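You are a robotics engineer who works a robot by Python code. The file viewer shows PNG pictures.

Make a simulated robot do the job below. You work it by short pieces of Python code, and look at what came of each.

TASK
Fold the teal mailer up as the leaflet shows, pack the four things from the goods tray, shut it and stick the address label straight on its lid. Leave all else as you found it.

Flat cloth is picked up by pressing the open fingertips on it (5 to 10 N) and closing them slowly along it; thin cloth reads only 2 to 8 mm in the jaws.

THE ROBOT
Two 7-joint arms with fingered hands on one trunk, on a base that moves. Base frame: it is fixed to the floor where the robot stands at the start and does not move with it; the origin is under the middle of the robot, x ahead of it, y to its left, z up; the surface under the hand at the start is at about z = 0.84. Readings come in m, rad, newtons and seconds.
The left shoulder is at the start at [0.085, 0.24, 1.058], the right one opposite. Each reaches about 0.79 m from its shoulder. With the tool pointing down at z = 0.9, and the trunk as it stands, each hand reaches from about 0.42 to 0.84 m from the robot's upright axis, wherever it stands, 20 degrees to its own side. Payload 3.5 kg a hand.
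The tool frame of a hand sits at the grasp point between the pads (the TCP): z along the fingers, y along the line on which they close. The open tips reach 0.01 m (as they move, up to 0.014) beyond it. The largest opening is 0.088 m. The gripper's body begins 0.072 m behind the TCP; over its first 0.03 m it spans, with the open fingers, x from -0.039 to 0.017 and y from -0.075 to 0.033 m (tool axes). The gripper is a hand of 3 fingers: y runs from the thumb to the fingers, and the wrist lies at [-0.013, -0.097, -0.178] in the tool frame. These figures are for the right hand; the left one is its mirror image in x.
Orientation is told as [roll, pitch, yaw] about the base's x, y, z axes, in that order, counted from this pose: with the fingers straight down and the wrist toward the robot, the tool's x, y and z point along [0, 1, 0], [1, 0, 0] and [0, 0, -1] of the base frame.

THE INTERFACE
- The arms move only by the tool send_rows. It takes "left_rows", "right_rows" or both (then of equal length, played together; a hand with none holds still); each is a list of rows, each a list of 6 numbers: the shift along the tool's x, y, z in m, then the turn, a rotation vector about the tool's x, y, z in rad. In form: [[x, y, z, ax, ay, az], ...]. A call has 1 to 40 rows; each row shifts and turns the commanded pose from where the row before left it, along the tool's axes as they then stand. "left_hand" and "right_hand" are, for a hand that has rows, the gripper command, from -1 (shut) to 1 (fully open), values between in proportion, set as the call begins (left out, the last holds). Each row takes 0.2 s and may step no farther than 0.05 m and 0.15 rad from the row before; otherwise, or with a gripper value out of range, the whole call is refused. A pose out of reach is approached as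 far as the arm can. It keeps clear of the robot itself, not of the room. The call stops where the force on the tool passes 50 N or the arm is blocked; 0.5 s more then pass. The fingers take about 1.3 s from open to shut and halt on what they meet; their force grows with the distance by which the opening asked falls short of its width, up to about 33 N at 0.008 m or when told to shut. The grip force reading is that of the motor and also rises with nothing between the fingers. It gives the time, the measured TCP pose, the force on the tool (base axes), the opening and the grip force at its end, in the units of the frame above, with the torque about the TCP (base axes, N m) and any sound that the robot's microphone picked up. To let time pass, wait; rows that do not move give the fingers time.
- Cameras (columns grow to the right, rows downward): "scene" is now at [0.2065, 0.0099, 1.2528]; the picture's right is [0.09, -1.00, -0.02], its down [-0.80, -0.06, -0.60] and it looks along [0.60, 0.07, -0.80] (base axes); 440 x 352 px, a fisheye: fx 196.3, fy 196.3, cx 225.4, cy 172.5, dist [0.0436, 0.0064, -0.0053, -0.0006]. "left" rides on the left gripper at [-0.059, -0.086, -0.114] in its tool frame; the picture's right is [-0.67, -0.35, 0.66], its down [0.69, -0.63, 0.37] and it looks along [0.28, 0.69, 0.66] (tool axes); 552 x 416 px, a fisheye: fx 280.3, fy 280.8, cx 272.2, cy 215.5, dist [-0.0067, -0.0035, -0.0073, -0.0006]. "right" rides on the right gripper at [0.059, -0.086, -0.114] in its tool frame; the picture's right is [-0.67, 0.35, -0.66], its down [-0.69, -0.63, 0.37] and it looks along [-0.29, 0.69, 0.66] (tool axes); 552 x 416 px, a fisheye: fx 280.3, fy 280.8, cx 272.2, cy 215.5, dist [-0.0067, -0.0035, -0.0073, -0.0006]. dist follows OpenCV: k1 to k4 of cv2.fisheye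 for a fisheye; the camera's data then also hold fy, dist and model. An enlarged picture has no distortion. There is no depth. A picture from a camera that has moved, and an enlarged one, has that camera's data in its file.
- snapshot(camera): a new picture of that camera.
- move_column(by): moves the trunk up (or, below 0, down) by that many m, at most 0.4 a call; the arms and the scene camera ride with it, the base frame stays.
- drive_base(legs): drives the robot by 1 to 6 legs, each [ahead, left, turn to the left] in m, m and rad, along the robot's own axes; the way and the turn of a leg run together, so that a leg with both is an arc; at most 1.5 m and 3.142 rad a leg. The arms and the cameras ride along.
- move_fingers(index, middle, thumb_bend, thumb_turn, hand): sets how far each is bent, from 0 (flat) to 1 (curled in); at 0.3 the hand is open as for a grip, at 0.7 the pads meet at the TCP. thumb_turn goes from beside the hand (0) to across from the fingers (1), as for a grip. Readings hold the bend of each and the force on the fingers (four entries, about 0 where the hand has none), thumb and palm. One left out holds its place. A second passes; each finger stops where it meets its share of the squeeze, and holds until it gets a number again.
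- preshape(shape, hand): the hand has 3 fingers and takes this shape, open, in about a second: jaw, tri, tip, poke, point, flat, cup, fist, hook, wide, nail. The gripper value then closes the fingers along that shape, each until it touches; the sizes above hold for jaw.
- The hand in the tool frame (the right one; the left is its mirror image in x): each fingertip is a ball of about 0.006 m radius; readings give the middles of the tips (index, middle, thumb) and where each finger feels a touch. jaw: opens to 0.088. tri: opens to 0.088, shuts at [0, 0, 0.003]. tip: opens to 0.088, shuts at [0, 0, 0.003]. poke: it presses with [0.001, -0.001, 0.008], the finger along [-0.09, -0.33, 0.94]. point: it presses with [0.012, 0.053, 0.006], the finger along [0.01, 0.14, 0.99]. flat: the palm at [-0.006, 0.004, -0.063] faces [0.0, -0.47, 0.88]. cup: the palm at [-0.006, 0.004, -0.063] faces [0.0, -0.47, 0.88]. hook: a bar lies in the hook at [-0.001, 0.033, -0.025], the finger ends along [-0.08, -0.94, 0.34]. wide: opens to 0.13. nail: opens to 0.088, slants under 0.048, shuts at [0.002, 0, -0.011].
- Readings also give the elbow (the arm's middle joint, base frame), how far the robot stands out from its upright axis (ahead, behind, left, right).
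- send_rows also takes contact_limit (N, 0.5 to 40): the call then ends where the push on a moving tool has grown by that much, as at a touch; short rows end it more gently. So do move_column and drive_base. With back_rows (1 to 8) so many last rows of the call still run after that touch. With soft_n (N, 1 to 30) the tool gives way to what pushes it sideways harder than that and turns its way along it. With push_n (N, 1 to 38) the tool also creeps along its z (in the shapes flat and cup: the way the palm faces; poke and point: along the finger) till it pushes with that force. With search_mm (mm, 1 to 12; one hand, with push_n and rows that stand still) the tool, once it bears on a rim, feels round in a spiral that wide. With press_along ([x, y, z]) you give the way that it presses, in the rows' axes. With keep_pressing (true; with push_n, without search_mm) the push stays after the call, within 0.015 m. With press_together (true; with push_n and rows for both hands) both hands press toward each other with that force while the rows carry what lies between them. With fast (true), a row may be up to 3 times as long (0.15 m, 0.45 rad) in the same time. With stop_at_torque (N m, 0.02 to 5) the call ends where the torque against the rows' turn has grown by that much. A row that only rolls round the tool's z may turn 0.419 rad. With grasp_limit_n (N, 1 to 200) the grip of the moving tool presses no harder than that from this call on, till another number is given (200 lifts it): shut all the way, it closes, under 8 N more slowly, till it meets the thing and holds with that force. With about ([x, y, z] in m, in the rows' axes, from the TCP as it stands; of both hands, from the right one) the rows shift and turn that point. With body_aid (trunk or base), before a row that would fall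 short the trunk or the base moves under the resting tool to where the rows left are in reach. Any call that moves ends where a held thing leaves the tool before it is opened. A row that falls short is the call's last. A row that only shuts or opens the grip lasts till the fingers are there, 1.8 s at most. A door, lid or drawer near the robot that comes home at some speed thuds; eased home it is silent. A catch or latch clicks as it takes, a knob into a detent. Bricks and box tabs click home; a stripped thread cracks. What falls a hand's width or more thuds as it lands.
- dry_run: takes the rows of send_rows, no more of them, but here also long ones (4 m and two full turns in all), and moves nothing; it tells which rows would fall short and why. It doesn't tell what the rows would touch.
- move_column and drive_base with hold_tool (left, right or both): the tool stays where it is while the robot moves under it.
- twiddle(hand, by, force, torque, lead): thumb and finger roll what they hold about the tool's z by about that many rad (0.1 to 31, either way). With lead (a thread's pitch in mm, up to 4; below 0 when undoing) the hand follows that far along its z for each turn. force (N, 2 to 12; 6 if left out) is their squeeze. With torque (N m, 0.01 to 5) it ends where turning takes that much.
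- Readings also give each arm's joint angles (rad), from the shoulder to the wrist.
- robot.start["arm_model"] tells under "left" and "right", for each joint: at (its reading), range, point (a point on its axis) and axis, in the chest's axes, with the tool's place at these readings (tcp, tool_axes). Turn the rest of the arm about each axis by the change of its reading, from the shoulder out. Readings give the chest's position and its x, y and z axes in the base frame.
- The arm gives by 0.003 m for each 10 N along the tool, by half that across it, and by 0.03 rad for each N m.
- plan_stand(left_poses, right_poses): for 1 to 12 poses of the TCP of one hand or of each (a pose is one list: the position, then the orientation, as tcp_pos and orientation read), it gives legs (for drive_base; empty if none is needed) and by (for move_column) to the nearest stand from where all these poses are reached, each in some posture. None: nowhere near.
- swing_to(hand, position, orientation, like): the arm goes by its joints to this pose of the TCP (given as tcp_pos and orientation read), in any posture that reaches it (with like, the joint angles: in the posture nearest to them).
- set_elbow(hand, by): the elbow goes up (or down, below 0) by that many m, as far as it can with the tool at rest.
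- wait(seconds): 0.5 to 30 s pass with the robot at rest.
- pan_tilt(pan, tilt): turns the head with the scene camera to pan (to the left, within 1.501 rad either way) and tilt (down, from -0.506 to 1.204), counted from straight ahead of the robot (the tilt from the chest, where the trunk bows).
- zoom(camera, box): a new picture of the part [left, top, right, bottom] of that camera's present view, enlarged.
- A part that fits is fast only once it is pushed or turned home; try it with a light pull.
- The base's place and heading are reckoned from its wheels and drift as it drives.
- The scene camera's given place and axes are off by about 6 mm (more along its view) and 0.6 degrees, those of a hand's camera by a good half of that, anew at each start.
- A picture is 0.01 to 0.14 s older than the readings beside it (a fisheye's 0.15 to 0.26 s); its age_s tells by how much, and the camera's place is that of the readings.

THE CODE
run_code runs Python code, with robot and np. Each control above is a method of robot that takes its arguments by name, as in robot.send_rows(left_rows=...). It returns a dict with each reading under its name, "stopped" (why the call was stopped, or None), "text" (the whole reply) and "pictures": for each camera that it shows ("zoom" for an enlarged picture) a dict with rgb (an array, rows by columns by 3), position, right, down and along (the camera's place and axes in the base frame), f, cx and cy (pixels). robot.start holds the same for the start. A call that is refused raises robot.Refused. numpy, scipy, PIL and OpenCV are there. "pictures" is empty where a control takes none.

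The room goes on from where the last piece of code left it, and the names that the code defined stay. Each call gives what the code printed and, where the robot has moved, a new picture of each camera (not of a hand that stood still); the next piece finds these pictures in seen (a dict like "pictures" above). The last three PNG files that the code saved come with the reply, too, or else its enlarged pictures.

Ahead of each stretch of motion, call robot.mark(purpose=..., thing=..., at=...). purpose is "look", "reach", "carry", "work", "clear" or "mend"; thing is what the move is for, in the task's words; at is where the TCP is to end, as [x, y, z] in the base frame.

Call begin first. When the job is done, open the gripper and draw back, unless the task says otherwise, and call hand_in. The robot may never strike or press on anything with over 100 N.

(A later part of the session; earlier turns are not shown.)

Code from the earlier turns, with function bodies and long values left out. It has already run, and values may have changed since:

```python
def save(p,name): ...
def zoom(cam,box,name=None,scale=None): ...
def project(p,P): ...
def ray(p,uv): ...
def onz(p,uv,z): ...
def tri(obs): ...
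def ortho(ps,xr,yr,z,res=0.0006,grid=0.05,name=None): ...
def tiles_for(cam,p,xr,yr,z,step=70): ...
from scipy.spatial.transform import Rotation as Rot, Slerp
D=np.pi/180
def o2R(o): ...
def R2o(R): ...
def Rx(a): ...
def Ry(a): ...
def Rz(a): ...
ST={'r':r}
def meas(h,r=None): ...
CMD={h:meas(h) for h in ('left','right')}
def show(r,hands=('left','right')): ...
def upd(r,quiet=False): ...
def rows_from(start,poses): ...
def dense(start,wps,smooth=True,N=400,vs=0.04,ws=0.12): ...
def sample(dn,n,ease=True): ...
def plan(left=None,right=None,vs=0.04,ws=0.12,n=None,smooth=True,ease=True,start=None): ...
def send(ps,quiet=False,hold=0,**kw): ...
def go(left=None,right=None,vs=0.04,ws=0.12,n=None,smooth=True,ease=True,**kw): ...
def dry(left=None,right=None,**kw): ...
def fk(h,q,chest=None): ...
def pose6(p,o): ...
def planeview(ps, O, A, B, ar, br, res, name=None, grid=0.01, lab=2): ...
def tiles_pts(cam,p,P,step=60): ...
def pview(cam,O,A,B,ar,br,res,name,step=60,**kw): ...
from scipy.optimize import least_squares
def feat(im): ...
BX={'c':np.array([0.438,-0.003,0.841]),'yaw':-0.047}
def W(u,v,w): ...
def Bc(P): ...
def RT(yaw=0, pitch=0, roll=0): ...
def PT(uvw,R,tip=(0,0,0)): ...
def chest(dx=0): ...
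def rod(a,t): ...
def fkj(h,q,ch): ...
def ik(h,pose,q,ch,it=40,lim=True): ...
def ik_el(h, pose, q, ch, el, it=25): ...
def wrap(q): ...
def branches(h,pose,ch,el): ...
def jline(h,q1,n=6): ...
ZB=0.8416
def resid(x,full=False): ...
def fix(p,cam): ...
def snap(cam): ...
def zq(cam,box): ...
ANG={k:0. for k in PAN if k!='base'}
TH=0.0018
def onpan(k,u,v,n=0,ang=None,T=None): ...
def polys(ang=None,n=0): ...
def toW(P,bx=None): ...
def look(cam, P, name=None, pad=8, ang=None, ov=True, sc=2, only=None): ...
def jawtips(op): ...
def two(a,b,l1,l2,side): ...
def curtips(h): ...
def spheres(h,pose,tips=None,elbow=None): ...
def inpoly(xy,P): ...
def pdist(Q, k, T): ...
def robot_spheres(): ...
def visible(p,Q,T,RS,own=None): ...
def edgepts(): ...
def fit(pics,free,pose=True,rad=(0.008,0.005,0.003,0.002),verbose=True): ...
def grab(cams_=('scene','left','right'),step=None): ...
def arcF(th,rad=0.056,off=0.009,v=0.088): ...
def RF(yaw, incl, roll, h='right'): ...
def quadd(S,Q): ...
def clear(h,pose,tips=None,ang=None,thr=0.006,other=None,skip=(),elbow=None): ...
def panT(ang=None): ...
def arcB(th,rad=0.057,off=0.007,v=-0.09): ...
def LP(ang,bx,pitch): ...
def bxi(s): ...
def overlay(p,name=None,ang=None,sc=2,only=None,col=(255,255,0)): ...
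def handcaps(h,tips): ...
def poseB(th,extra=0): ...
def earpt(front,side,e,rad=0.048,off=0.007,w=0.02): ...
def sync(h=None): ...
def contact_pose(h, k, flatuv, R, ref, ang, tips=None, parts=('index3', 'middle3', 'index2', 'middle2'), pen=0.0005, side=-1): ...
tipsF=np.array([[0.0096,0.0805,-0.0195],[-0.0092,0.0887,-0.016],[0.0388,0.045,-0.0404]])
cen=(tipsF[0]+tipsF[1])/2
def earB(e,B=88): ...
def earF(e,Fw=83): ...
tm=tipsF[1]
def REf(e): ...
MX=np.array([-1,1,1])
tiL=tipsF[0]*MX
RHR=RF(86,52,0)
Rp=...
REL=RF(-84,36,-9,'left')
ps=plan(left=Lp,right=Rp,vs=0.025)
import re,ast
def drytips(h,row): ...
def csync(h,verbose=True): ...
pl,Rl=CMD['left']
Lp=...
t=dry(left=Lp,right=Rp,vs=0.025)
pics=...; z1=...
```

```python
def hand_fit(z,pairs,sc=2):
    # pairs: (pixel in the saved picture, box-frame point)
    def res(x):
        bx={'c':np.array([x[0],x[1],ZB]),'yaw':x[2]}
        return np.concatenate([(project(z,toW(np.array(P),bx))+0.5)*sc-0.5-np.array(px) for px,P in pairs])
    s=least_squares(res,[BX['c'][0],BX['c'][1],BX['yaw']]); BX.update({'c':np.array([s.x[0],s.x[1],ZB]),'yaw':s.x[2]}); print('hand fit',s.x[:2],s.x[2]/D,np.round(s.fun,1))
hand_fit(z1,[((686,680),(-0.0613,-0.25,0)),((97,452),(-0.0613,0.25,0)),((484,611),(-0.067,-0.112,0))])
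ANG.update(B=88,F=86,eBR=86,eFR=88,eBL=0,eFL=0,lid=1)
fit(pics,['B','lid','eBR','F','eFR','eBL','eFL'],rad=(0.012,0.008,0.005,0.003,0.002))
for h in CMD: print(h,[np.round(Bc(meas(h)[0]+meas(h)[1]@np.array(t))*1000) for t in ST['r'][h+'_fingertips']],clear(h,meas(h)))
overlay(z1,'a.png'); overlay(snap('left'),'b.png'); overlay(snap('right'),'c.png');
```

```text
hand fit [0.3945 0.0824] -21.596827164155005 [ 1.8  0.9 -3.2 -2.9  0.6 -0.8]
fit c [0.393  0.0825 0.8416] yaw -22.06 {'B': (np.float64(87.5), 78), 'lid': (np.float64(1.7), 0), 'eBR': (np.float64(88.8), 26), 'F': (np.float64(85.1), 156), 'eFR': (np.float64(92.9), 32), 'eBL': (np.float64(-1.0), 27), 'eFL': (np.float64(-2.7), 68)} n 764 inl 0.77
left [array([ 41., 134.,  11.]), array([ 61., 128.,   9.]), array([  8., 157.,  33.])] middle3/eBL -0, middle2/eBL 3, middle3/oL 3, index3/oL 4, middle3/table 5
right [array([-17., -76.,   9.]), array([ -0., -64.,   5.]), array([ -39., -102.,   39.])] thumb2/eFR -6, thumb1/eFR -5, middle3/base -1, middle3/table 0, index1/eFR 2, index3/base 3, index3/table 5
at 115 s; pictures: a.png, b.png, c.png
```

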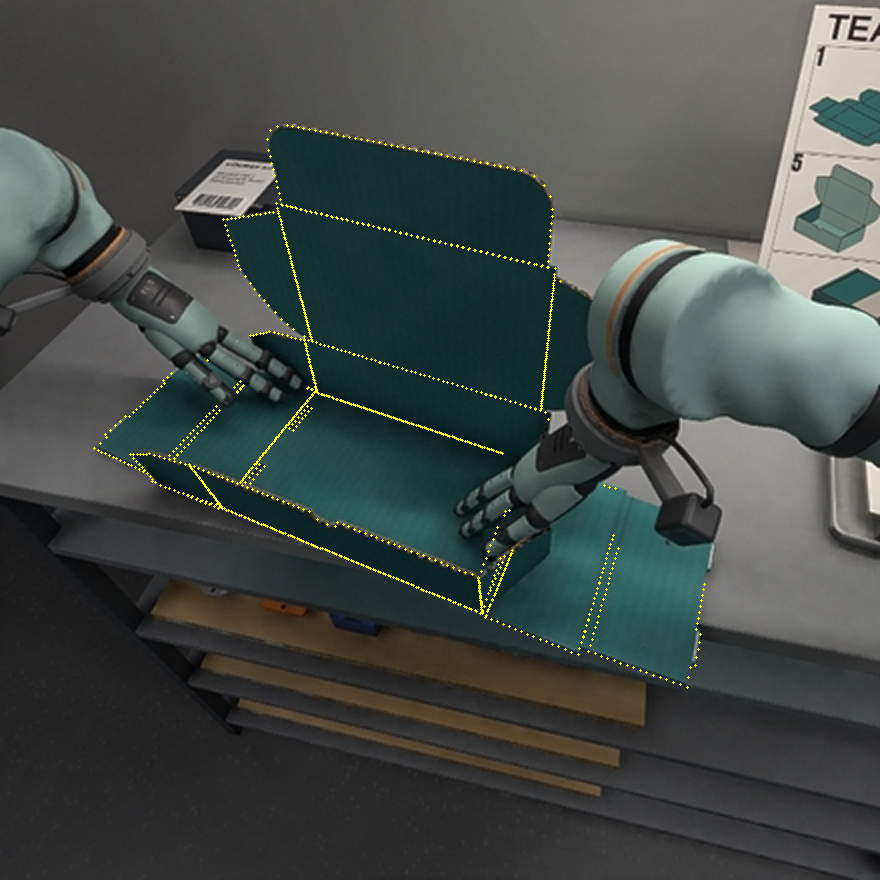

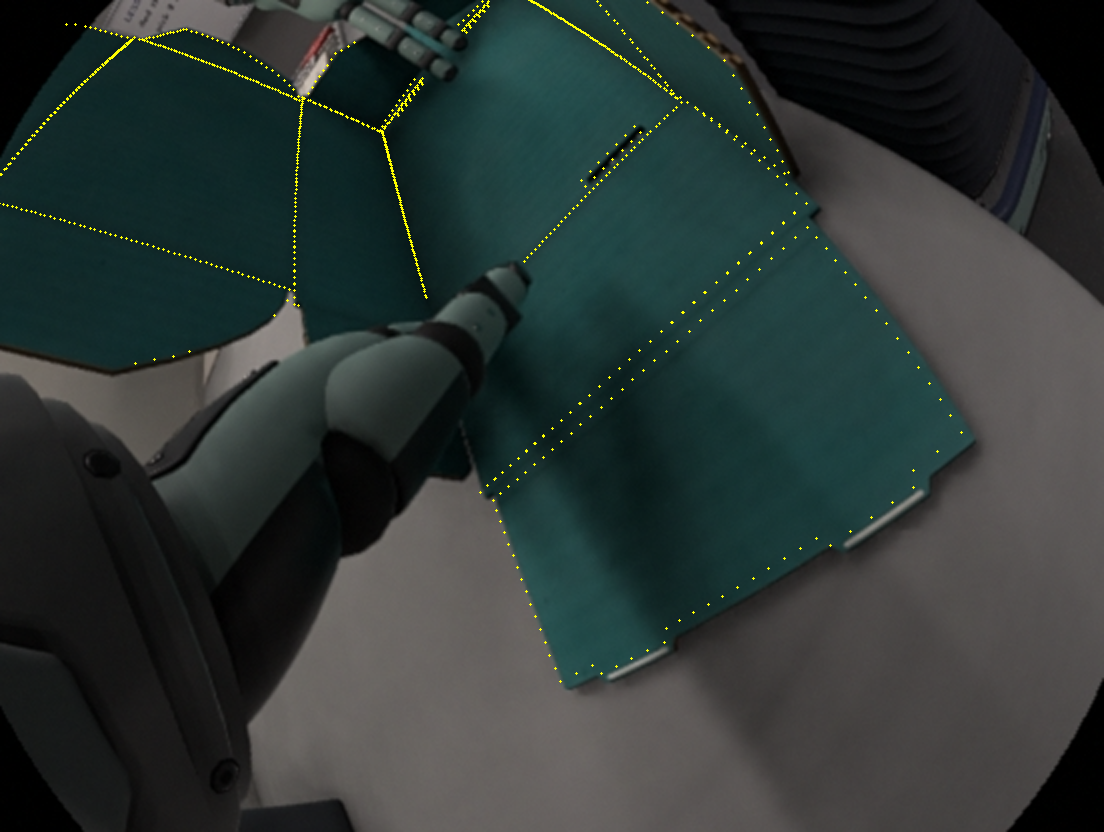

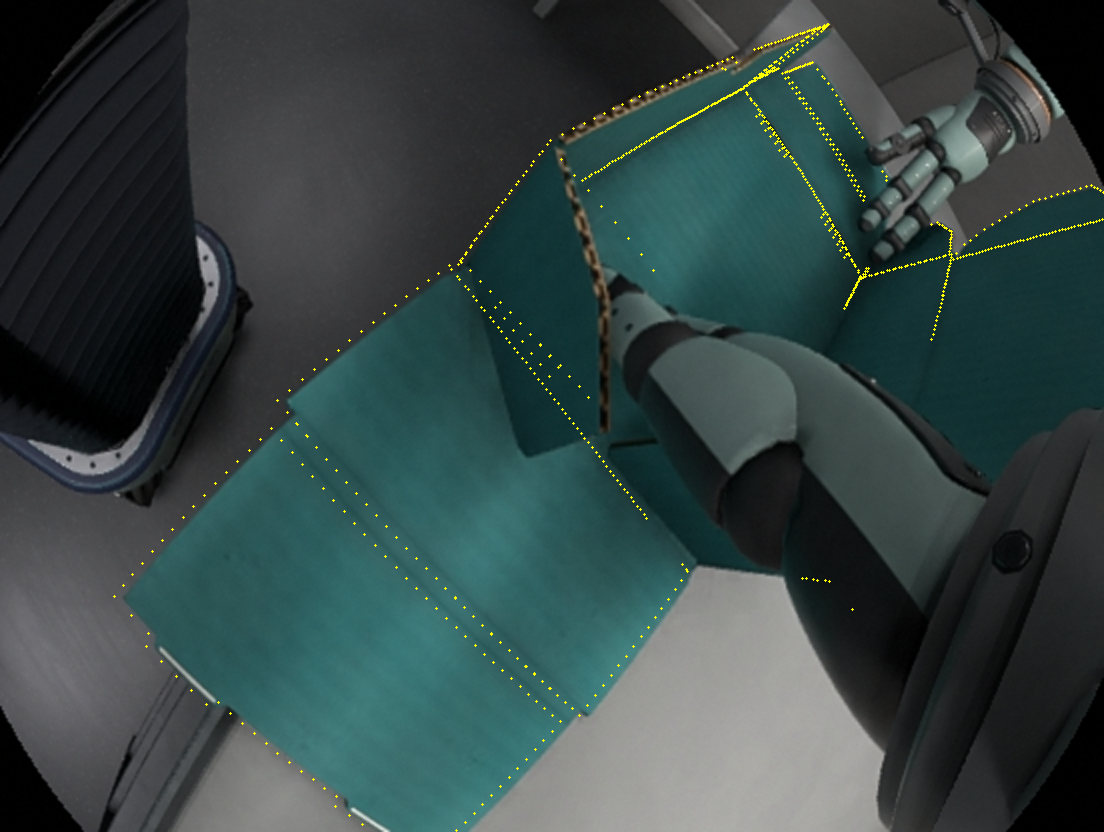

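```python
csync('left'); csync('right')
ANG.update(eFR=80,eFL=0,eBL=0)
tipsF=np.array([[0.0093,0.080,-0.0195],[-0.0093,0.089,-0.016],[0.0338,0.0478,-0.0398]]); tm=tipsF[1]; ti=tipsF[0]; tt=tipsF[2]
tiL,tmL,ttL=ti*MX,tm*MX,tt*MX; cen=(ti+tm)/2; cenL=cen*MX
BX0={'c':BX['c'].copy(),'yaw':BX['yaw']}; BXT={'c':np.array([0.3675,0.078,ZB]),'yaw':-11.3*D}
RLp=RF(-95,38,-9,'left'); RRp=RF(96,50,0)
pr,Rr=CMD['right']
Rp=[(pr+[0,0,0.022],Rr),PT((-0.045,-0.07,0.044),RRp,tt),PT((-0.058,-0.055,0.043),RRp,tt)]
Lp=[PT((0.0,0.15,0.038),RF(-80,36,-9,'left'),ttL),PT((-0.035,0.105,0.039),RLp,ttL),PT((-0.058,0.092,0.039),RLp,ttL)]
ps=plan(left=Lp,right=Rp,vs=0.02)
for a,b in zip(ps['left'],ps['right']): print('L',clear('left',a,tipsF,thr=0.005,other=spheres('right',b,tipsF)),'  R',clear('right',b,tipsF,thr=0.005))
def carry(g,s):
    b=bxi(s); d=Rz(b['yaw']-BX0['yaw']); return (b['c']+d@(g[0]-BX0['c']),d@g[1])
eu0=Rz(BX0['yaw'])[:,0]
Lc=[carry((Lp[-1][0]-eu0*0.004,Lp[-1][1]),s) for s in (0.25,0.5,0.75,1)]; Rc_=[carry((Rp[-1][0]-eu0*0.004,Rp[-1][1]),s) for s in (0.25,0.5,0.75,1)]
t=dry(left=Lp+Lc,right=Rp+Rc_,vs=0.02)
```

```text
left cmd shift [-0.0002  0.     -0.001 ] rot [0.     0.0003 0.0001] vs measured [ 0.0005 -0.0003  0.0002]
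right cmd shift [ 0.0001 -0.0002 -0.0014] rot [-0.0015  0.0029  0.0005] vs measured [-0.     -0.0004 -0.0058]
L    R thumb1/eFR -8, middle3/base -6, middle3/table -4, thumb2/eFR -2, index3/base 1, index3/table 2
L    R thumb1/eFR -3, thumb2/eFR -2
L    R thumb1/eFR 4, middle3/base 5
L    R middle3/base 2, middle3/table 3
L    R middle3/base 0, middle3/table 2
L    R middle3/base -1, middle3/table 1
L thumb2/F 5   R middle3/base -1, middle3/table 1
dry: every row is in reach
left fingertips at the last pose, as now bent (base frame): [[0.341, 0.145, 0.857], [0.355, 0.13, 0.855], [0.325, 0.18, 0.881]]
right fingertips at the last pose, as now bent (base frame): [[0.322, 0.058, 0.855], [0.342, 0.066, 0.851], [0.297, 0.036, 0.885]]
at 115 s; pictures: scene
```

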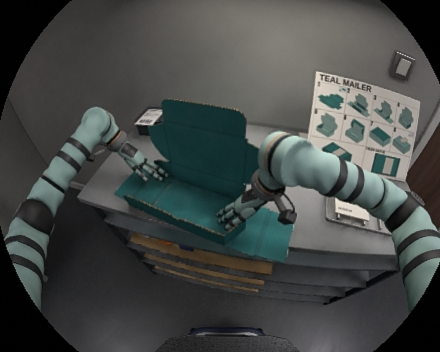

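```python
RRp=RF(96,46,0)
Rp=[(pr+[0,0,0.024],Rr),PT((-0.043,-0.066,0.049),RRp,tt),PT((-0.058,-0.05,0.047),RRp,tt)]
ps=plan(left=Lp,right=Rp,vs=0.02)
for a,b in zip(ps['left'],ps['right']): print('L',clear('left',a,tipsF,thr=0.005,other=spheres('right',b,tipsF)),'  R',clear('right',b,tipsF,thr=0.005))
Lc=[carry((Lp[-1][0]-eu0*0.0055*min(1,2*s),Lp[-1][1]),s) for s in (0.25,0.5,0.75,1)]; Rc_=[carry((Rp[-1][0]-eu0*0.006*min(1,2*s),Rp[-1][1]),s) for s in (0.25,0.5,0.75,1)]
robot.mark(purpose='mend',thing='teal mailer (slid askew)',at=Lc[-1][0].tolist())
r=send(ps,quiet=True)
pics=grab(); fit(pics,['F','eFR'],rad=(0.012,0.008,0.005,0.003,0.002))
if np.linalg.norm(BX['c']-BX0['c'])<0.008:
    r=go(left=Lc,right=Rc_,vs=0.01)
    BX.update({'c':BXT['c'].copy(),'yaw':BXT['yaw']})
    pics=grab(); fit(pics,['B','lid','eBR','F','eFR','eBL','eFL'],rad=(0.015,0.008,0.005,0.003,0.002))
z1=look('scene',[(-0.07,0.26,0.0),(0.07,-0.26,0.1),(-0.07,-0.26,0.0),(0.07,0,0.25)],'a.png')
```

```text
L    R thumb1/eFR -8, middle3/base -5, middle3/table -3, thumb2/eFR -2, index3/base 2, index3/table 4
L    R thumb1/eFR -2, thumb2/eFR -0
L    R 
L    R 
L    R 
L    R 
L thumb2/F 5   R 
fit c [0.3925 0.0795 0.8416] yaw -21.98 {'F': (np.float64(86.1), 208), 'eFR': (np.float64(75.6), 90)} n 868 inl 0.85
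t 118.1 stopped None
  left p [0.3776 0.2162 0.8557] o [   7.3   10.3 -110.8] F [-0.5, 0.4, 0.7] T [-0.01, 0.01, 0.01] op 0.0 gf 0.0 ff [0.0, 0.0, 0.0, 0.0, 0.2, 0.1] q [ 1.    1.08 -0.54  1.85  2.29 -1.86 -0.54]
  right p [ 0.3233 -0.0197  0.8653] o [-0.1 18.  84.8] F [0.4, -0.1, -0.1] T [0.01, -0.01, 0.0] op 0.0 gf 0.0 ff [0.0, 0.1, 0.0, 0.1, 0.0, 0.0] q [ 1.36  0.65 -0.88  1.95  1.96 -1.89  0.59]
  >> left joints allow a turn about the tool's z of: [3.491, -2.269]
  >> right joints allow a turn about the tool's z of: [2.094, -1.222]
fit c [0.3661 0.0835 0.8416] yaw -12.16 {'B': (np.float64(89.2), 45), 'lid': (np.float64(-0.2), 0), 'eBR': (np.float64(84.4), 49), 'F': (np.float64(85.3), 201), 'eFR': (np.float64(74.1), 124), 'eBL': (np.float64(-2.7), 68), 'eFL': (np.float64(-1.9), 69)} n 883 inl 0.84
at 118 s; pictures: scene, right, left, a.png
```

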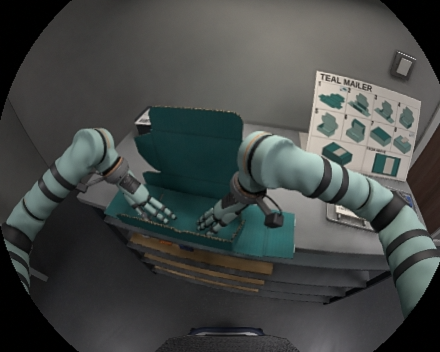

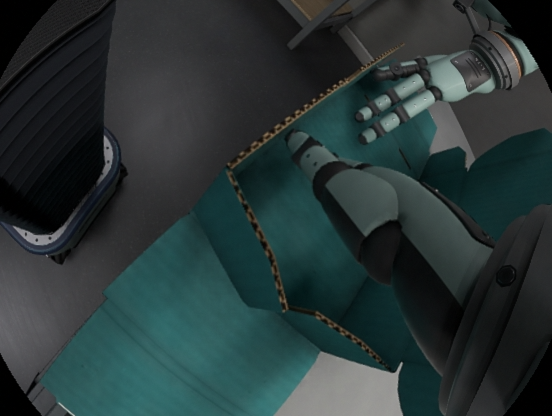

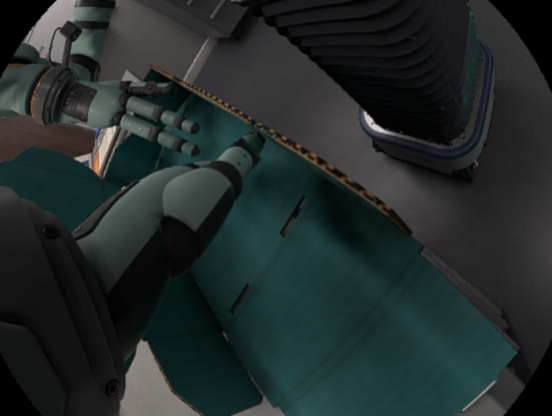

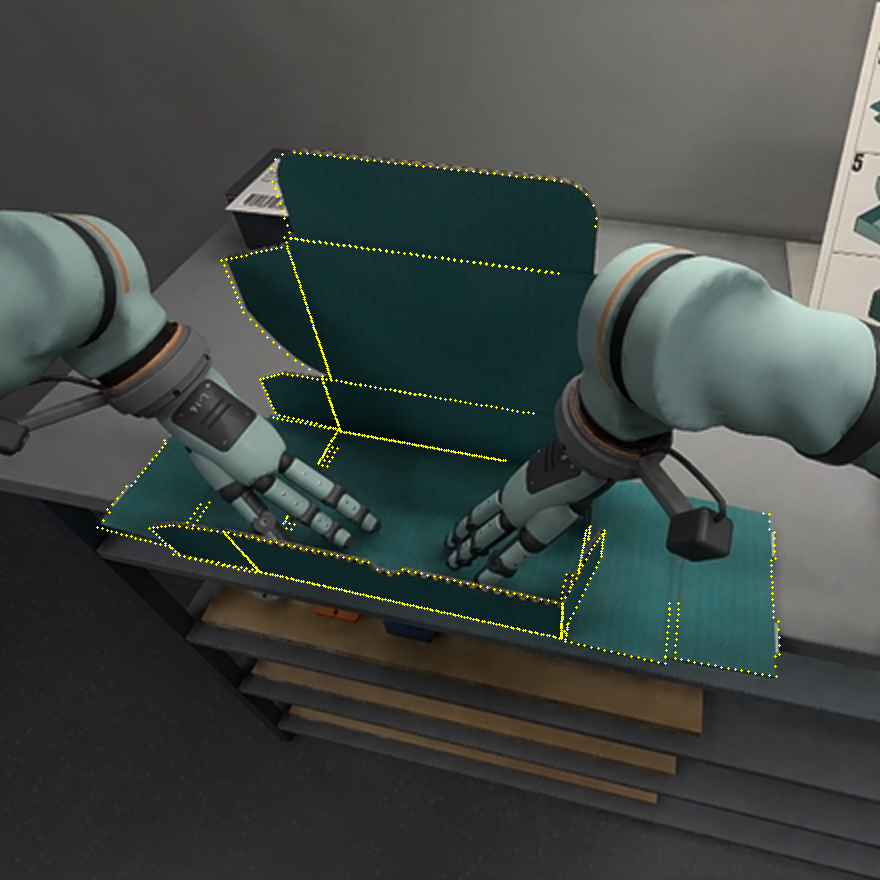

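```python
csync('left',False); csync('right',False)
RHR=RF(86,52,0)
hp=PT((0.012,-0.012,0.011),RHR,tm)
print(clear('right',hp,tipsF,thr=0.012,other=spheres('left',CMD['left'],tipsF)))
robot.mark(purpose='work',thing='teal mailer (hold its base)',at=(hp[0]-[0,0,0.006]).tolist())
r=go(right=[PT((-0.005,-0.012,0.016),RF(90,49,0),tm),hp],vs=0.02,quiet=True)
pr,Rr=CMD['right']
r=go(right=[(pr-[0,0,0.008],Rr)],n=2,hold=2,push_n=18,keep_pressing=True,press_along=(Rr.T@[0,0,-1]).tolist())
pics=grab(); fit(pics,['B','F'])
REL=RF(-83,36,-9,'left')
Lp=[PT((-0.005,0.10,0.02),RF(-88,36,-9,'left'),tiL),PT((0.025,0.165,0.02),REL,tiL),PT((0.042,0.195,0.018),REL,tiL),PT((0.082,0.197,0.016),REL,tiL),PT((0.086,0.168,0.013),REL,tiL)]
for g in plan(left=Lp,vs=0.02)['left']: print(clear('left',g,tipsF,thr=0.006),end=' | ')
def earBL(e,B=89): 
    return contact_pose('left','eBL',(67+np.interp(e,[0,90],[11,14]),(111+np.interp(e,[0,60,130],[48,50,50]))),REL,cenL,{'eBL':e,'B':B},tipsF)
sw=[earBL(e) for e in (0,15,30,45,60,75,90,105,118,130)]
print([clear('left',g,tipsF,ang={'eBL':e},other=spheres('right',meas('right'))) for g,e in ((sw[0],0),(sw[4],60),(sw[-1],130))])
t=dry(left=Lp+sw,vs=0.02)
```

```text
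middle3/base 5, middle3/table 7, index3/base 12
  off right [-0.0014 -0.0015 -0.0005] 0.003
t 120.2 stopped None
  right p [ 0.3423 -0.0134  0.8594] o [-0.5 21.7 73.6] F [-0.8, -4.1, 12.7] T [1.08, -0.46, -0.03] op 0.0 gf 0.1 ff [0.0, 12.6, 0.0, 0.0, 0.0, 0.0] q [ 1.44  0.62 -0.97  1.85  1.93 -1.89  0.75]
  >> right_touch: [-, [-0.0086, 0.0942, -0.018], -]
  >> right joints allow a turn about the tool's z of: [1.92, -1.222]
  off right [ 0.     -0.0001  0.0033] 0.035
fit c [0.3656 0.0856 0.8416] yaw -11.60 {'B': (np.float64(89.1), 46), 'F': (np.float64(84.8), 214)} n 873 inl 0.89
 |  |  |  |  |  |  |  |  |  |  |  |  | ['index2/eBL -1, index1/eBL -1, index3/eBL 1, middle3/table 4', 'index3/eBL -1, index2/eBL 1, middle3/eBL 2, middle3/oL 5', 'middle3/eBL -1']
dry: every row is in reach
left fingertips at the last pose, as now bent (base frame): [[0.394, 0.178, 0.855], [0.411, 0.165, 0.854], [0.372, 0.21, 0.878]]
at 120 s; pictures: scene, right, 908_zoom.png, 909_zoom.png, 910_zoom.png
```

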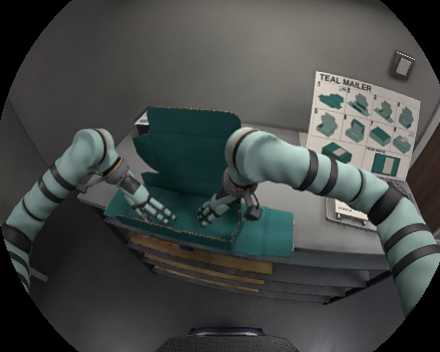

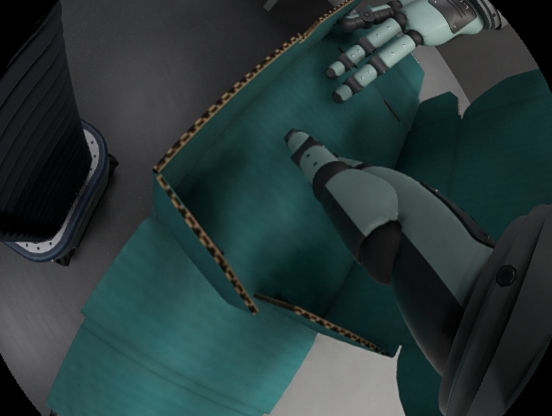

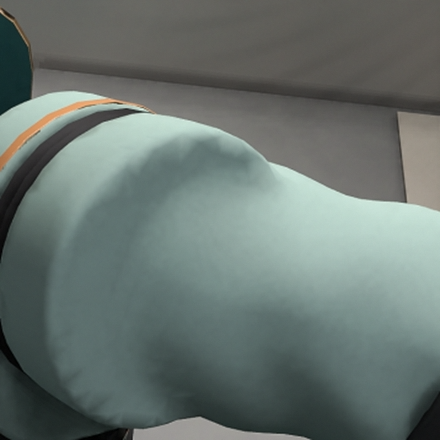

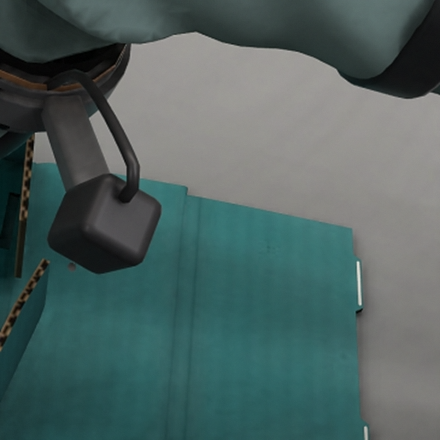

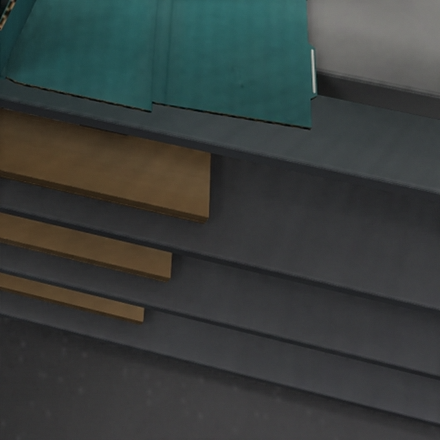

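```python
robot.mark(purpose='reach',thing='teal mailer (left back ear)',at=Lp[-1][0].tolist())
r=go(left=Lp,vs=0.025); show(r,['right'])
robot.mark(purpose='work',thing='teal mailer (fold left back ear in)',at=sw[-1][0].tolist())
r=go(left=sw,vs=0.013,hold=2)
ANG['eBL']=128
pics=grab(); fit(pics,['B','eBL','F','eFL'],rad=(0.015,0.008,0.005,0.003,0.002))
print(clear('left',meas('left')))
z1=look('scene',[(-0.07,0.0,0.0),(0.07,0.2,0.1),(-0.07,0.2,0.0),(0.07,0,0.1)],'a.png')
```

```text
t 123.6 stopped None
  left p [0.5075 0.3108 0.8478] o [  7.4   8.1 -98.8] F [-0.3, 0.1, 0.0] T [0.03, 0.05, 0.01] op 0.0 gf 0.1 ff [0.1, 0.1, 0.0, 0.0, 0.0, 0.0] q [ 1.21  0.94 -0.54  1.07  2.27 -1.98 -0.85]
  >> right_touch: [-, [-0.009, 0.0906, -0.0149], -]
  >> left joints allow a turn about the tool's z of: [2.967, -4.014]
t 123.6 stopped None
  right p [ 0.3423 -0.0114  0.8617] o [-0.5 20.7 73.6] F [0.3, -0.7, 18.6] T [1.6, -0.63, -0.01] op 0.0 gf 0.1 ff [0.0, 18.6, 0.0, 0.1, 0.0, 0.1] q [ 1.43  0.62 -0.96  1.86  1.91 -1.88  0.74]
  >> right_touch: [-, [-0.009, 0.0906, -0.0149], -]
  >> left joints allow a turn about the tool's z of: [2.967, -4.014]
t 126.9 stopped None
  left p [0.419  0.2562 0.8496] o [  7.4   8.  -98.8] F [-1.3, 0.4, 0.0] T [0.0, 0.01, -0.09] op 0.0805 gf 0.1 ff [0.1, 0.8, 0.0, 0.0, 0.0, 0.1] q [ 0.97  1.08 -0.48  1.67  2.24 -1.81 -0.57]
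  >> left_touch: [-, [0.0123, 0.0951, -0.0145], -]
  >> right_touch: [-, [-0.008, 0.0919, -0.0151], -]
  >> left joints allow a turn about the tool's z of: [3.491, -2.443]
fit c [0.3654 0.0849 0.8416] yaw -11.91 {'B': (np.float64(88.9), 48), 'eBL': (np.float64(130.4), 80), 'F': (np.float64(84.3), 216), 'eFL': (np.float64(-3.2), 70)} n 914 inl 0.84
middle3/eBL 2, middle3/base 4
at 127 s; pictures: scene, right, left, a.png
```

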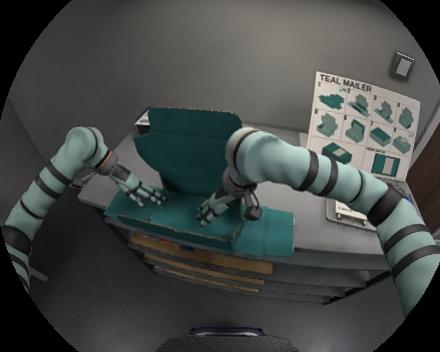

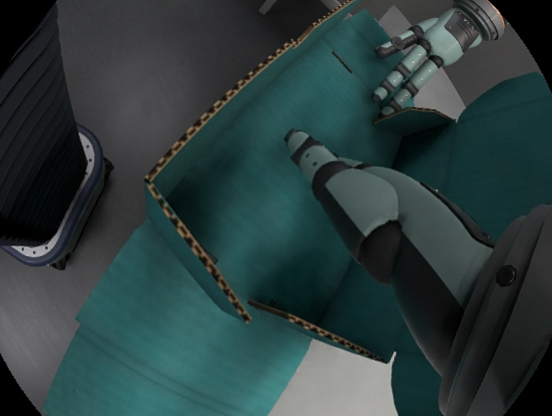

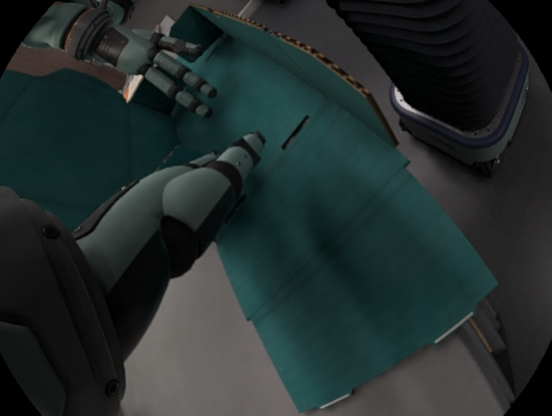

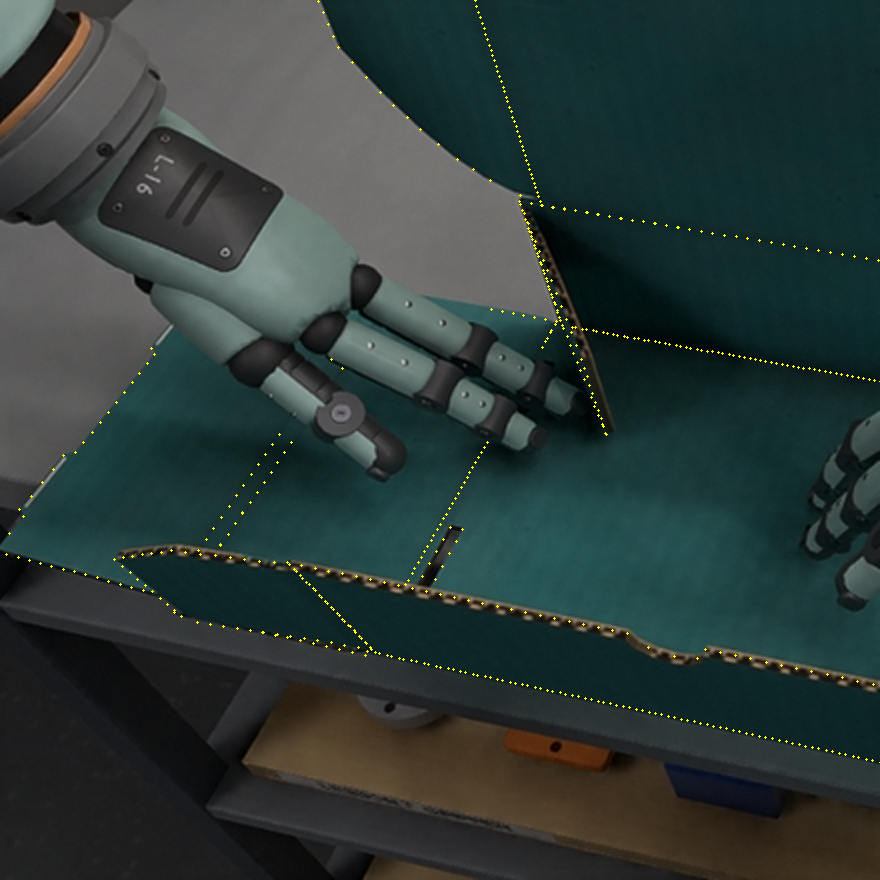

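```python
csync('left',False); ANG['eBL']=86
def RELf(e): return RF(-np.interp(e,[0,60,130],[92,100,116]),np.interp(e,[0,60],[33,36]),-9,'left')
def earFL(e,Fw):
    return contact_pose('left','eFL',(-67-np.interp(e,[0,20,60,90],[24,22,14,13]),(111+np.interp(e,[0,60,90,130],[47,45,42,46]))),RELf(e),cenL,{'eFL':e,'F':Fw},tipsF)
app=[PT((0.024,0.12,0.015),REL,tmL),PT((-0.01,0.178,0.019),RF(-88,34,-9,'left'),tmL),PT((-0.06,0.189,0.022),RELf(0),tmL),PT((-0.088,0.18,0.023),RELf(0),tmL),PT((-0.089,0.158,0.022),RELf(0),tmL)]
for g in plan(left=app,vs=0.015)['left'][2:]: print(clear('left',g,tipsF,thr=0.004),end=' | ')
sw=[earFL(e,np.interp(e,[0,30],[86,88])) for e in (0,15,30,45,60,75,90,105,118,128)]
print(clear('left',sw[-1],tipsF,ang={'eFL':128,'F':88},other=spheres('right',meas('right'))))
t=dry(left=app+sw,vs=0.02)
if 'short' not in t:
    robot.mark(purpose='reach',thing='teal mailer (left front ear)',at=app[-1][0].tolist())
    r=go(left=app,vs=0.025,quiet=True)
    robot.mark(purpose='work',thing='teal mailer (fold left front ear in)',at=sw[-1][0].tolist())
    r=go(left=sw,vs=0.013,hold=2)
    ANG['eFL']=128; ANG['F']=88
    pics=grab(); fit(pics,['B','eBL','F','eFL','eFR','eBR'],rad=(0.015,0.008,0.005,0.003,0.002))
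    print(clear('left',meas('left')))
    z1=look('scene',[(-0.07,0.0,0.0),(0.07,0.2,0.1),(-0.07,0.2,0.0),(0.07,0,0.1)],'a.png')
```

```text
middle3/eBL 3 |  |  |  |  |  |  |  |  |  |  |  |  | middle3/eFL -1, middle1/eBL 2, index3/eFL 5
dry: every row is in reach
left fingertips at the last pose, as now bent (base frame): [[0.354, 0.187, 0.858], [0.363, 0.17, 0.852], [0.355, 0.227, 0.878]]
t 132.5 stopped None
  left p [0.4184 0.2413 0.8504] o [   7.4    8.  -131.8] F [0.9, 0.6, -0.5] T [0.01, 0.0, 0.02] op 0.0805 gf 0.1 ff [0.1, 0.9, 0.1, 0.1, 0.0, 0.1] q [ 1.13  0.99 -0.61  1.5   2.52 -2.16 -0.91]
  >> left_touch: [-, [0.0058, 0.097, -0.0167], -]
  >> right_touch: [-, [-0.0077, 0.0917, -0.0138], -]
  >> left joints allow a turn about the tool's z of: [2.967, -2.967]
fit c [0.366  0.0848 0.8416] yaw -11.81 {'B': (np.float64(89.0), 34), 'eBL': (np.float64(86.3), 94), 'F': (np.float64(89.6), 196), 'eFL': (np.float64(134.5), 71), 'eFR': (np.float64(74.2), 98), 'eBR': (np.float64(84.6), 31)} n 848 inl 0.86
middle1/eBL 3, middle3/eFL 4
at 133 s; pictures: scene, left, a.png
```

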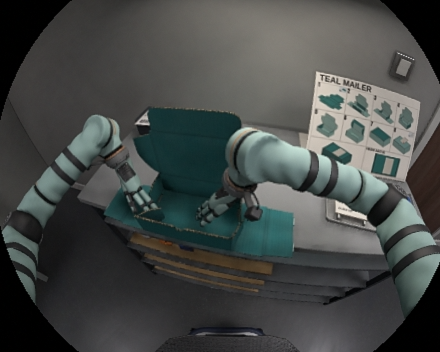

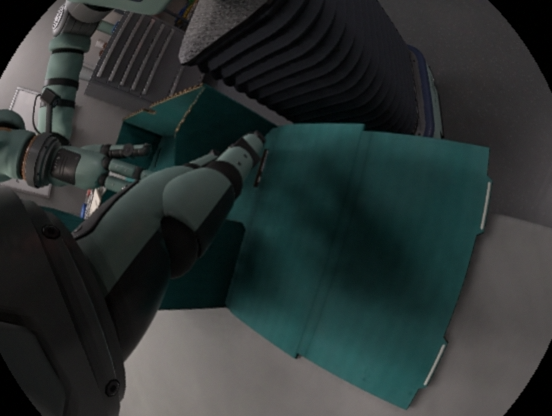

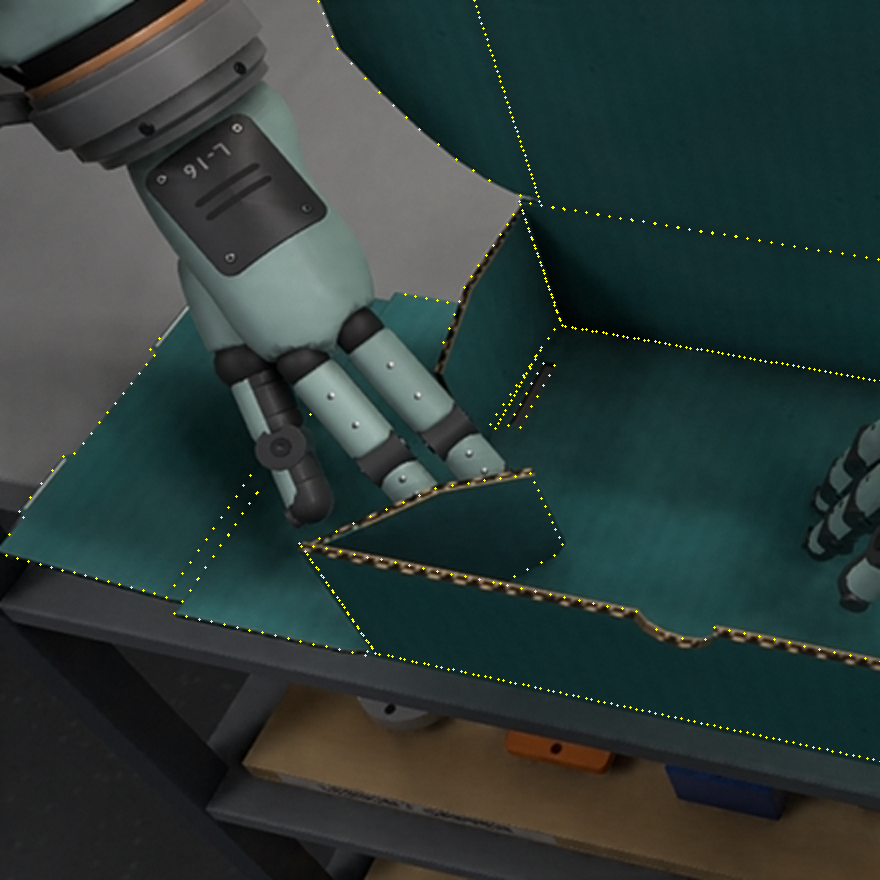

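```python
csync('left',False); ANG['eFL']=88
fit(pics,['B','lid','dL'],pose=False)
def wall(side,th,phi): return {'o'+side:th,'s'+side:phi/2,'i'+side:phi/2}
RW0=RF(-80,22,0,'left')
app=[earFL(108,89),earFL(80,89),PT((-0.03,0.21,0.022),RF(-95,28,-4,'left'),tmL),PT((-0.051,0.268,0.013),RW0,tmL),PT((-0.053,0.272,-0.008),RW0,tmL),PT((-0.052,0.258,-0.014),RW0,tmL),PT((-0.051,0.237,-0.014),RW0,tmL)]
for g in plan(left=app,vs=0.015)['left'][3:]: print(clear('left',g,tipsF,thr=0.005),end=' | ')
def liftL(th):
    phi=np.interp(th,[0,20,90],[0,16,22]); R=RF(-np.interp(th,[0,90],[80,86]),np.interp(th,[0,90],[22,35]),0,'left')
    return contact_pose('left','iL',(np.interp(th,[0,20,80],[-51,-48,-12]),186+np.interp(th,[0,40],[51,47])),R,tmL,wall('L',th,phi),tipsF,parts=('middle3','middle2','index3','index2')),wall('L',th,phi)
print()
LW=[]
for th in (5,15,27,40,52,64,76,88):
    g,a=liftL(th); LW.append(g); print(th,np.round(Bc(g[0]+g[1]@tmL)*1000),clear('left',g,tipsF,ang=a))
t=dry(left=app+LW,vs=0.025)
# clearance of the rising wall from the lid's flap
for th in (60,70,80,90):
    T=panT(wall('L',th,20)); Q=np.array([onpan(k,u,v,T=T) for k,u,v in [('oL',68.3,180),('oL',68.3,170)]+[('iL',63.7-2.4*s,186+64*s) for s in np.linspace(0,1,9)]])
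    print(th,np.round((np.minimum(pdist(Q,'dL',T)[0],pdist(Q,'lid',T)[0])-TH/2)*1000,1))
```

```text
fit c [0.366  0.0849 0.8416] yaw -11.81 {'B': (np.float64(88.6), 34), 'lid': (np.float64(0.7), 0), 'dL': (np.float64(-2.2), 50)} n 808 inl 0.86
 |  |  |  |  |  |  |  |  |  |  |  |  |  |  | middle3/iL 1, middle2/iL 1, index2/iL 4, index3/iL 4 | middle2/iL -3, middle3/iL -3, index2/iL 2, index3/iL 3 | 
5 [-50. 238.  -1.] middle2/iL -1, middle3/iL -0, index2/iL 2, index3/iL 3
15 [-49. 232.  32.] middle2/iL -1, middle3/iL -0, index2/iL 0, index3/iL 1
27 [-44. 219.  60.] index2/iL -1, index3/iL -0, middle3/iL 1, middle2/iL 2
40 [-36. 199.  82.] middle3/iL -1, index2/iL 1, index3/iL 1, middle2/iL 4
52 [-29. 179.  99.] middle3/iL -1, index2/iL 4, index3/iL 5
64 [-22. 156. 110.] middle3/iL -1, index3/iL 6
76 [-14. 131. 117.] middle3/iL -1
88 [-12. 105. 118.] middle3/iL -1
dry: every row is in reach
left fingertips at the last pose, as now bent (base frame): [[0.358, 0.2, 0.965], [0.375, 0.189, 0.96], [0.339, 0.234, 0.988]]
60 [27.8 31.7 25.6 21.8 18.1 14.9 12.3 10.2  9.3  9.   9.3]
70 [17.6 23.1 14.7  9.8  6.8  6.5  6.9  7.3  7.7  8.1  8.5]
80 [ 8.6 16.5  6.5  5.3  5.6  5.9  6.3  6.6  6.9  7.3  7.6]
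90 [ 2.5 11.5  4.4  4.7  5.   5.3  5.6  6.   6.4  6.8  7.2]
at 133 s; pictures: scene
```

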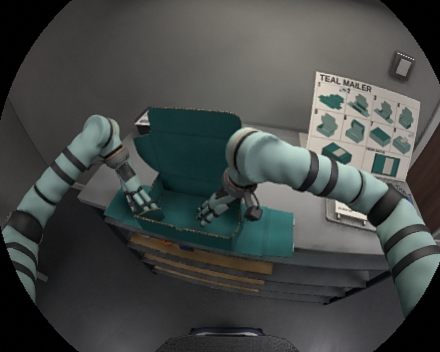

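```python
robot.mark(purpose='reach',thing='teal mailer (left side wall)',at=app[-1][0].tolist())
r=go(left=app,vs=0.022)
pics=grab(); fit(pics,['B','eBL','F','eFL','oL'],rad=(0.012,0.008,0.005,0.003,0.002))
print(np.round(Bc(meas('left')[0]+meas('left')[1]@tmL)*1000),clear('left',meas('left')))
overlay(snap('left'),'b.png')
z1=look('scene',[(-0.07,0.0,0.0),(0.07,0.28,0.1),(-0.09,0.3,0.0),(0.07,0,0.1)],'a.png')
```

```text
t 135.7 stopped None
  left p [0.3566 0.4153 0.8013] o [  0.2  -6.  -91.7] F [-0.1, -0.2, -0.5] T [-0.02, -0.01, 0.03] op 0.0805 gf 0.0 ff [0.1, 0.4, 0.1, 0.0, 0.1, 0.0] q [ 0.59  1.3  -0.31  1.36  2.66 -1.85 -0.99]
  >> left_touch: [-, [0.0079, 0.0775, -0.0372], -]
  >> right_touch: [-, [-0.008, 0.091, -0.0137], -]
  >> left joints allow a turn about the tool's z of: [0.524, -1.222]
fit c [0.3656 0.0848 0.8416] yaw -11.81 {'B': (np.float64(88.7), 40), 'eBL': (np.float64(88.1), 105), 'F': (np.float64(89.9), 231), 'eFL': (np.float64(90.8), 86), 'oL': (np.float64(1.7), 33)} n 1055 inl 0.84
[-52. 238. -15.] middle2/iL 1, middle3/iL 1, index2/iL 4, index3/iL 5
at 136 s; pictures: scene, left, b.png, a.png
```

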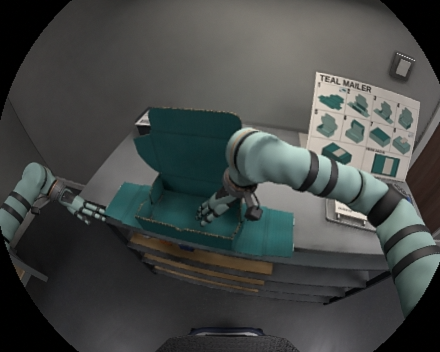

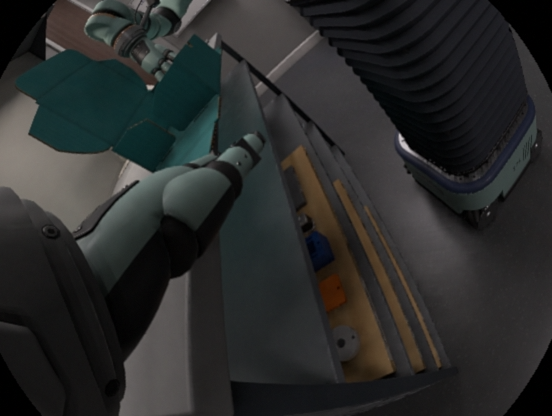

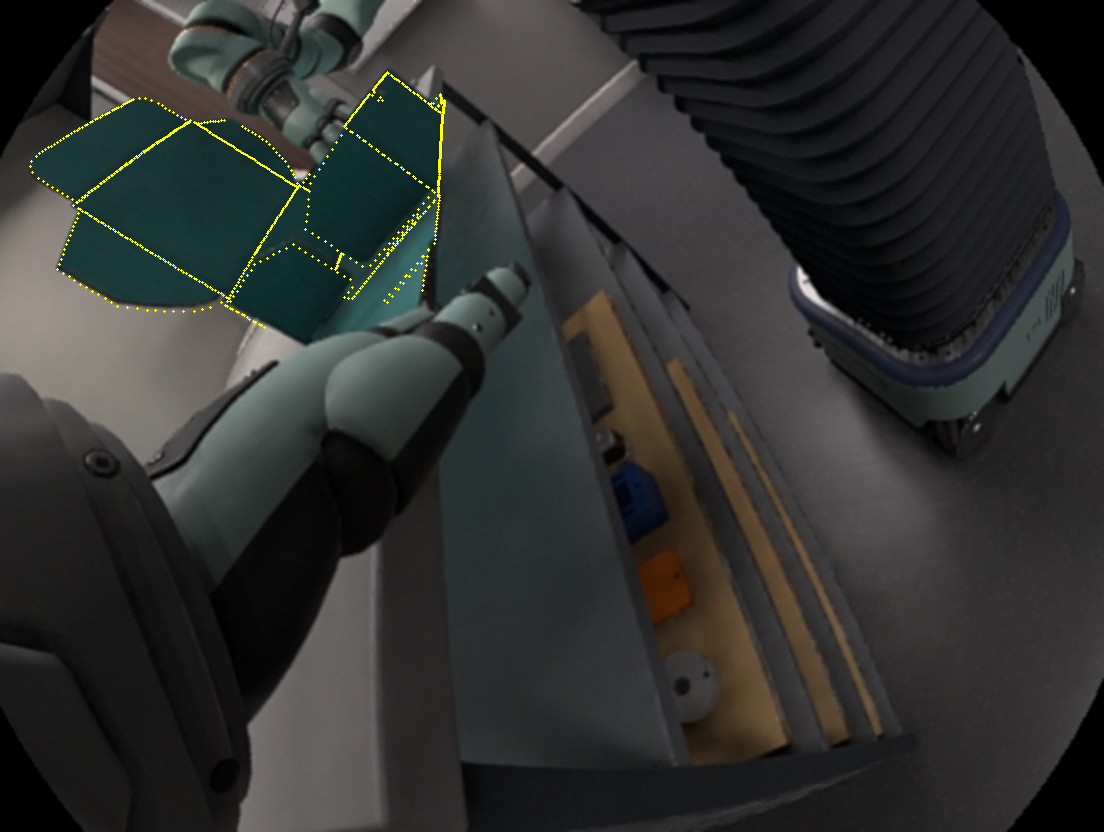

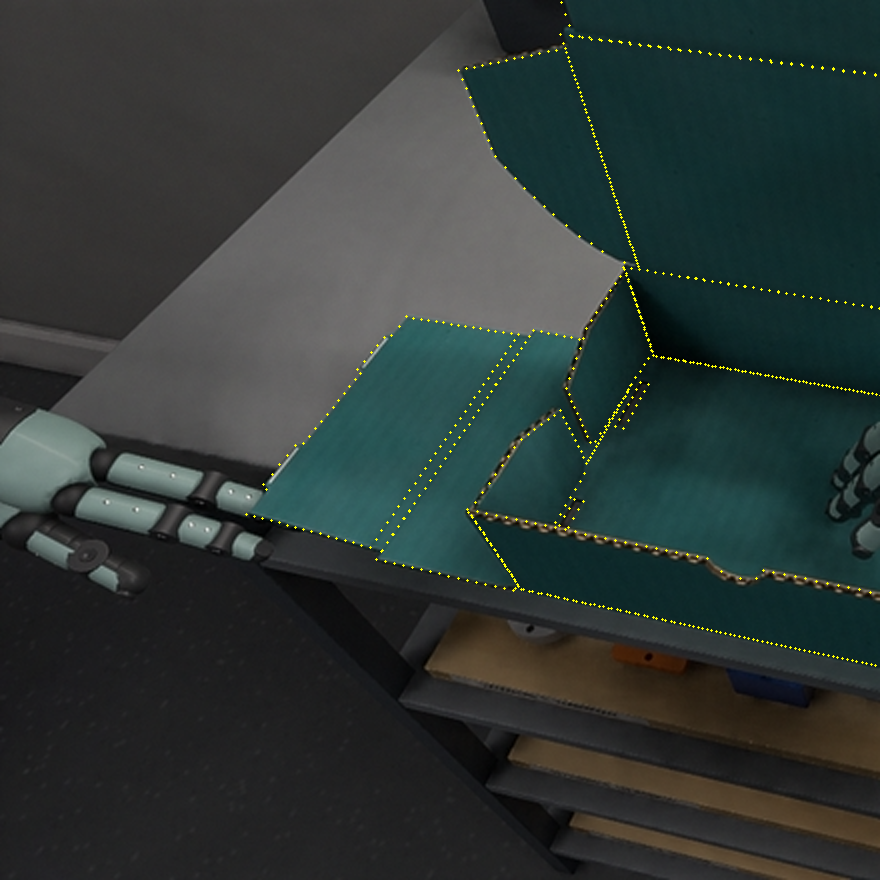

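```python
def liftL(th):
    phi=np.interp(th,[0,20,90],[0,16,22]); R=RF(-np.interp(th,[0,90],[80,86]),np.interp(th,[0,90],[22,35]),0,'left')
    return contact_pose('left','iL',(np.interp(th,[0,35,88],[-51,-50,-14]),186+np.interp(th,[0,40],[51,47])),R,tmL,wall('L',th,phi),tipsF,parts=('middle3','middle2','index3','index2'))
LW=[liftL(th) for th in (5,15,27,40,52,64,76,87)]
robot.mark(purpose='work',thing='teal mailer (raise left side wall)',at=LW[-1][0].tolist())
r=go(left=LW,vs=0.018,hold=2); show(r,['right'])
ANG.update(wall('L',87,20))
pics=grab(); fit(pics,['B','F','oL','sL','iL'],rad=(0.015,0.008,0.005,0.003,0.002))
print(np.round(Bc(meas('left')[0]+meas('left')[1]@tmL)*1000),clear('left',meas('left')))
overlay(snap('left'),'b.png'); overlay(snap('right'),'c.png')
z1=look('scene',[(-0.07,0.0,0.0),(0.07,0.18,0.15),(-0.09,0.2,0.0),(0.07,0,0.15),(-0.07,0.18,0.14)],'a.png')
```

```text
t 139.3 stopped None
  left p [0.3751 0.2834 0.9529] o [ -0.2   6.4 -97.4] F [-0.4, 1.4, -0.8] T [0.03, -0.01, -0.01] op 0.0805 gf 0.0 ff [0.1, 1.2, 0.0, 0.0, 0.0, 0.0] q [ 1.15  1.33 -0.54  1.71  2.66 -1.97 -0.36]
  >> left_touch: [-, [0.0051, 0.094, -0.0134], -]
  >> right_touch: [-, [-0.0083, 0.0924, -0.0131], -]
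  >> left joints allow a turn about the tool's z of: [0.175, -2.618]
t 139.3 stopped None
  right p [ 0.3421 -0.0097  0.8628] o [-0.6 20.6 73.6] F [1.0, -1.3, 18.8] T [1.59, -0.66, -0.01] op 0.0 gf 0.1 ff [0.0, 18.8, 0.0, 0.0, 0.0, 0.0] q [ 1.42  0.62 -0.96  1.85  1.91 -1.88  0.74]
  >> left_touch: [-, [0.0051, 0.094, -0.0134], -]
  >> right_touch: [-, [-0.0083, 0.0924, -0.0131], -]
  >> left joints allow a turn about the tool's z of: [0.175, -2.618]
fit c [0.3658 0.0847 0.8416] yaw -11.72 {'B': (np.float64(88.5), 36), 'F': (np.float64(89.7), 230), 'oL': (np.float64(89.8), 90), 'sL': (np.float64(29.4), 4), 'iL': (np.float64(-12.3), 78)} n 1034 inl 0.80
[-15. 107. 117.] middle3/iL 5
at 139 s; pictures: scene, left, b.png, c.png, a.png
```

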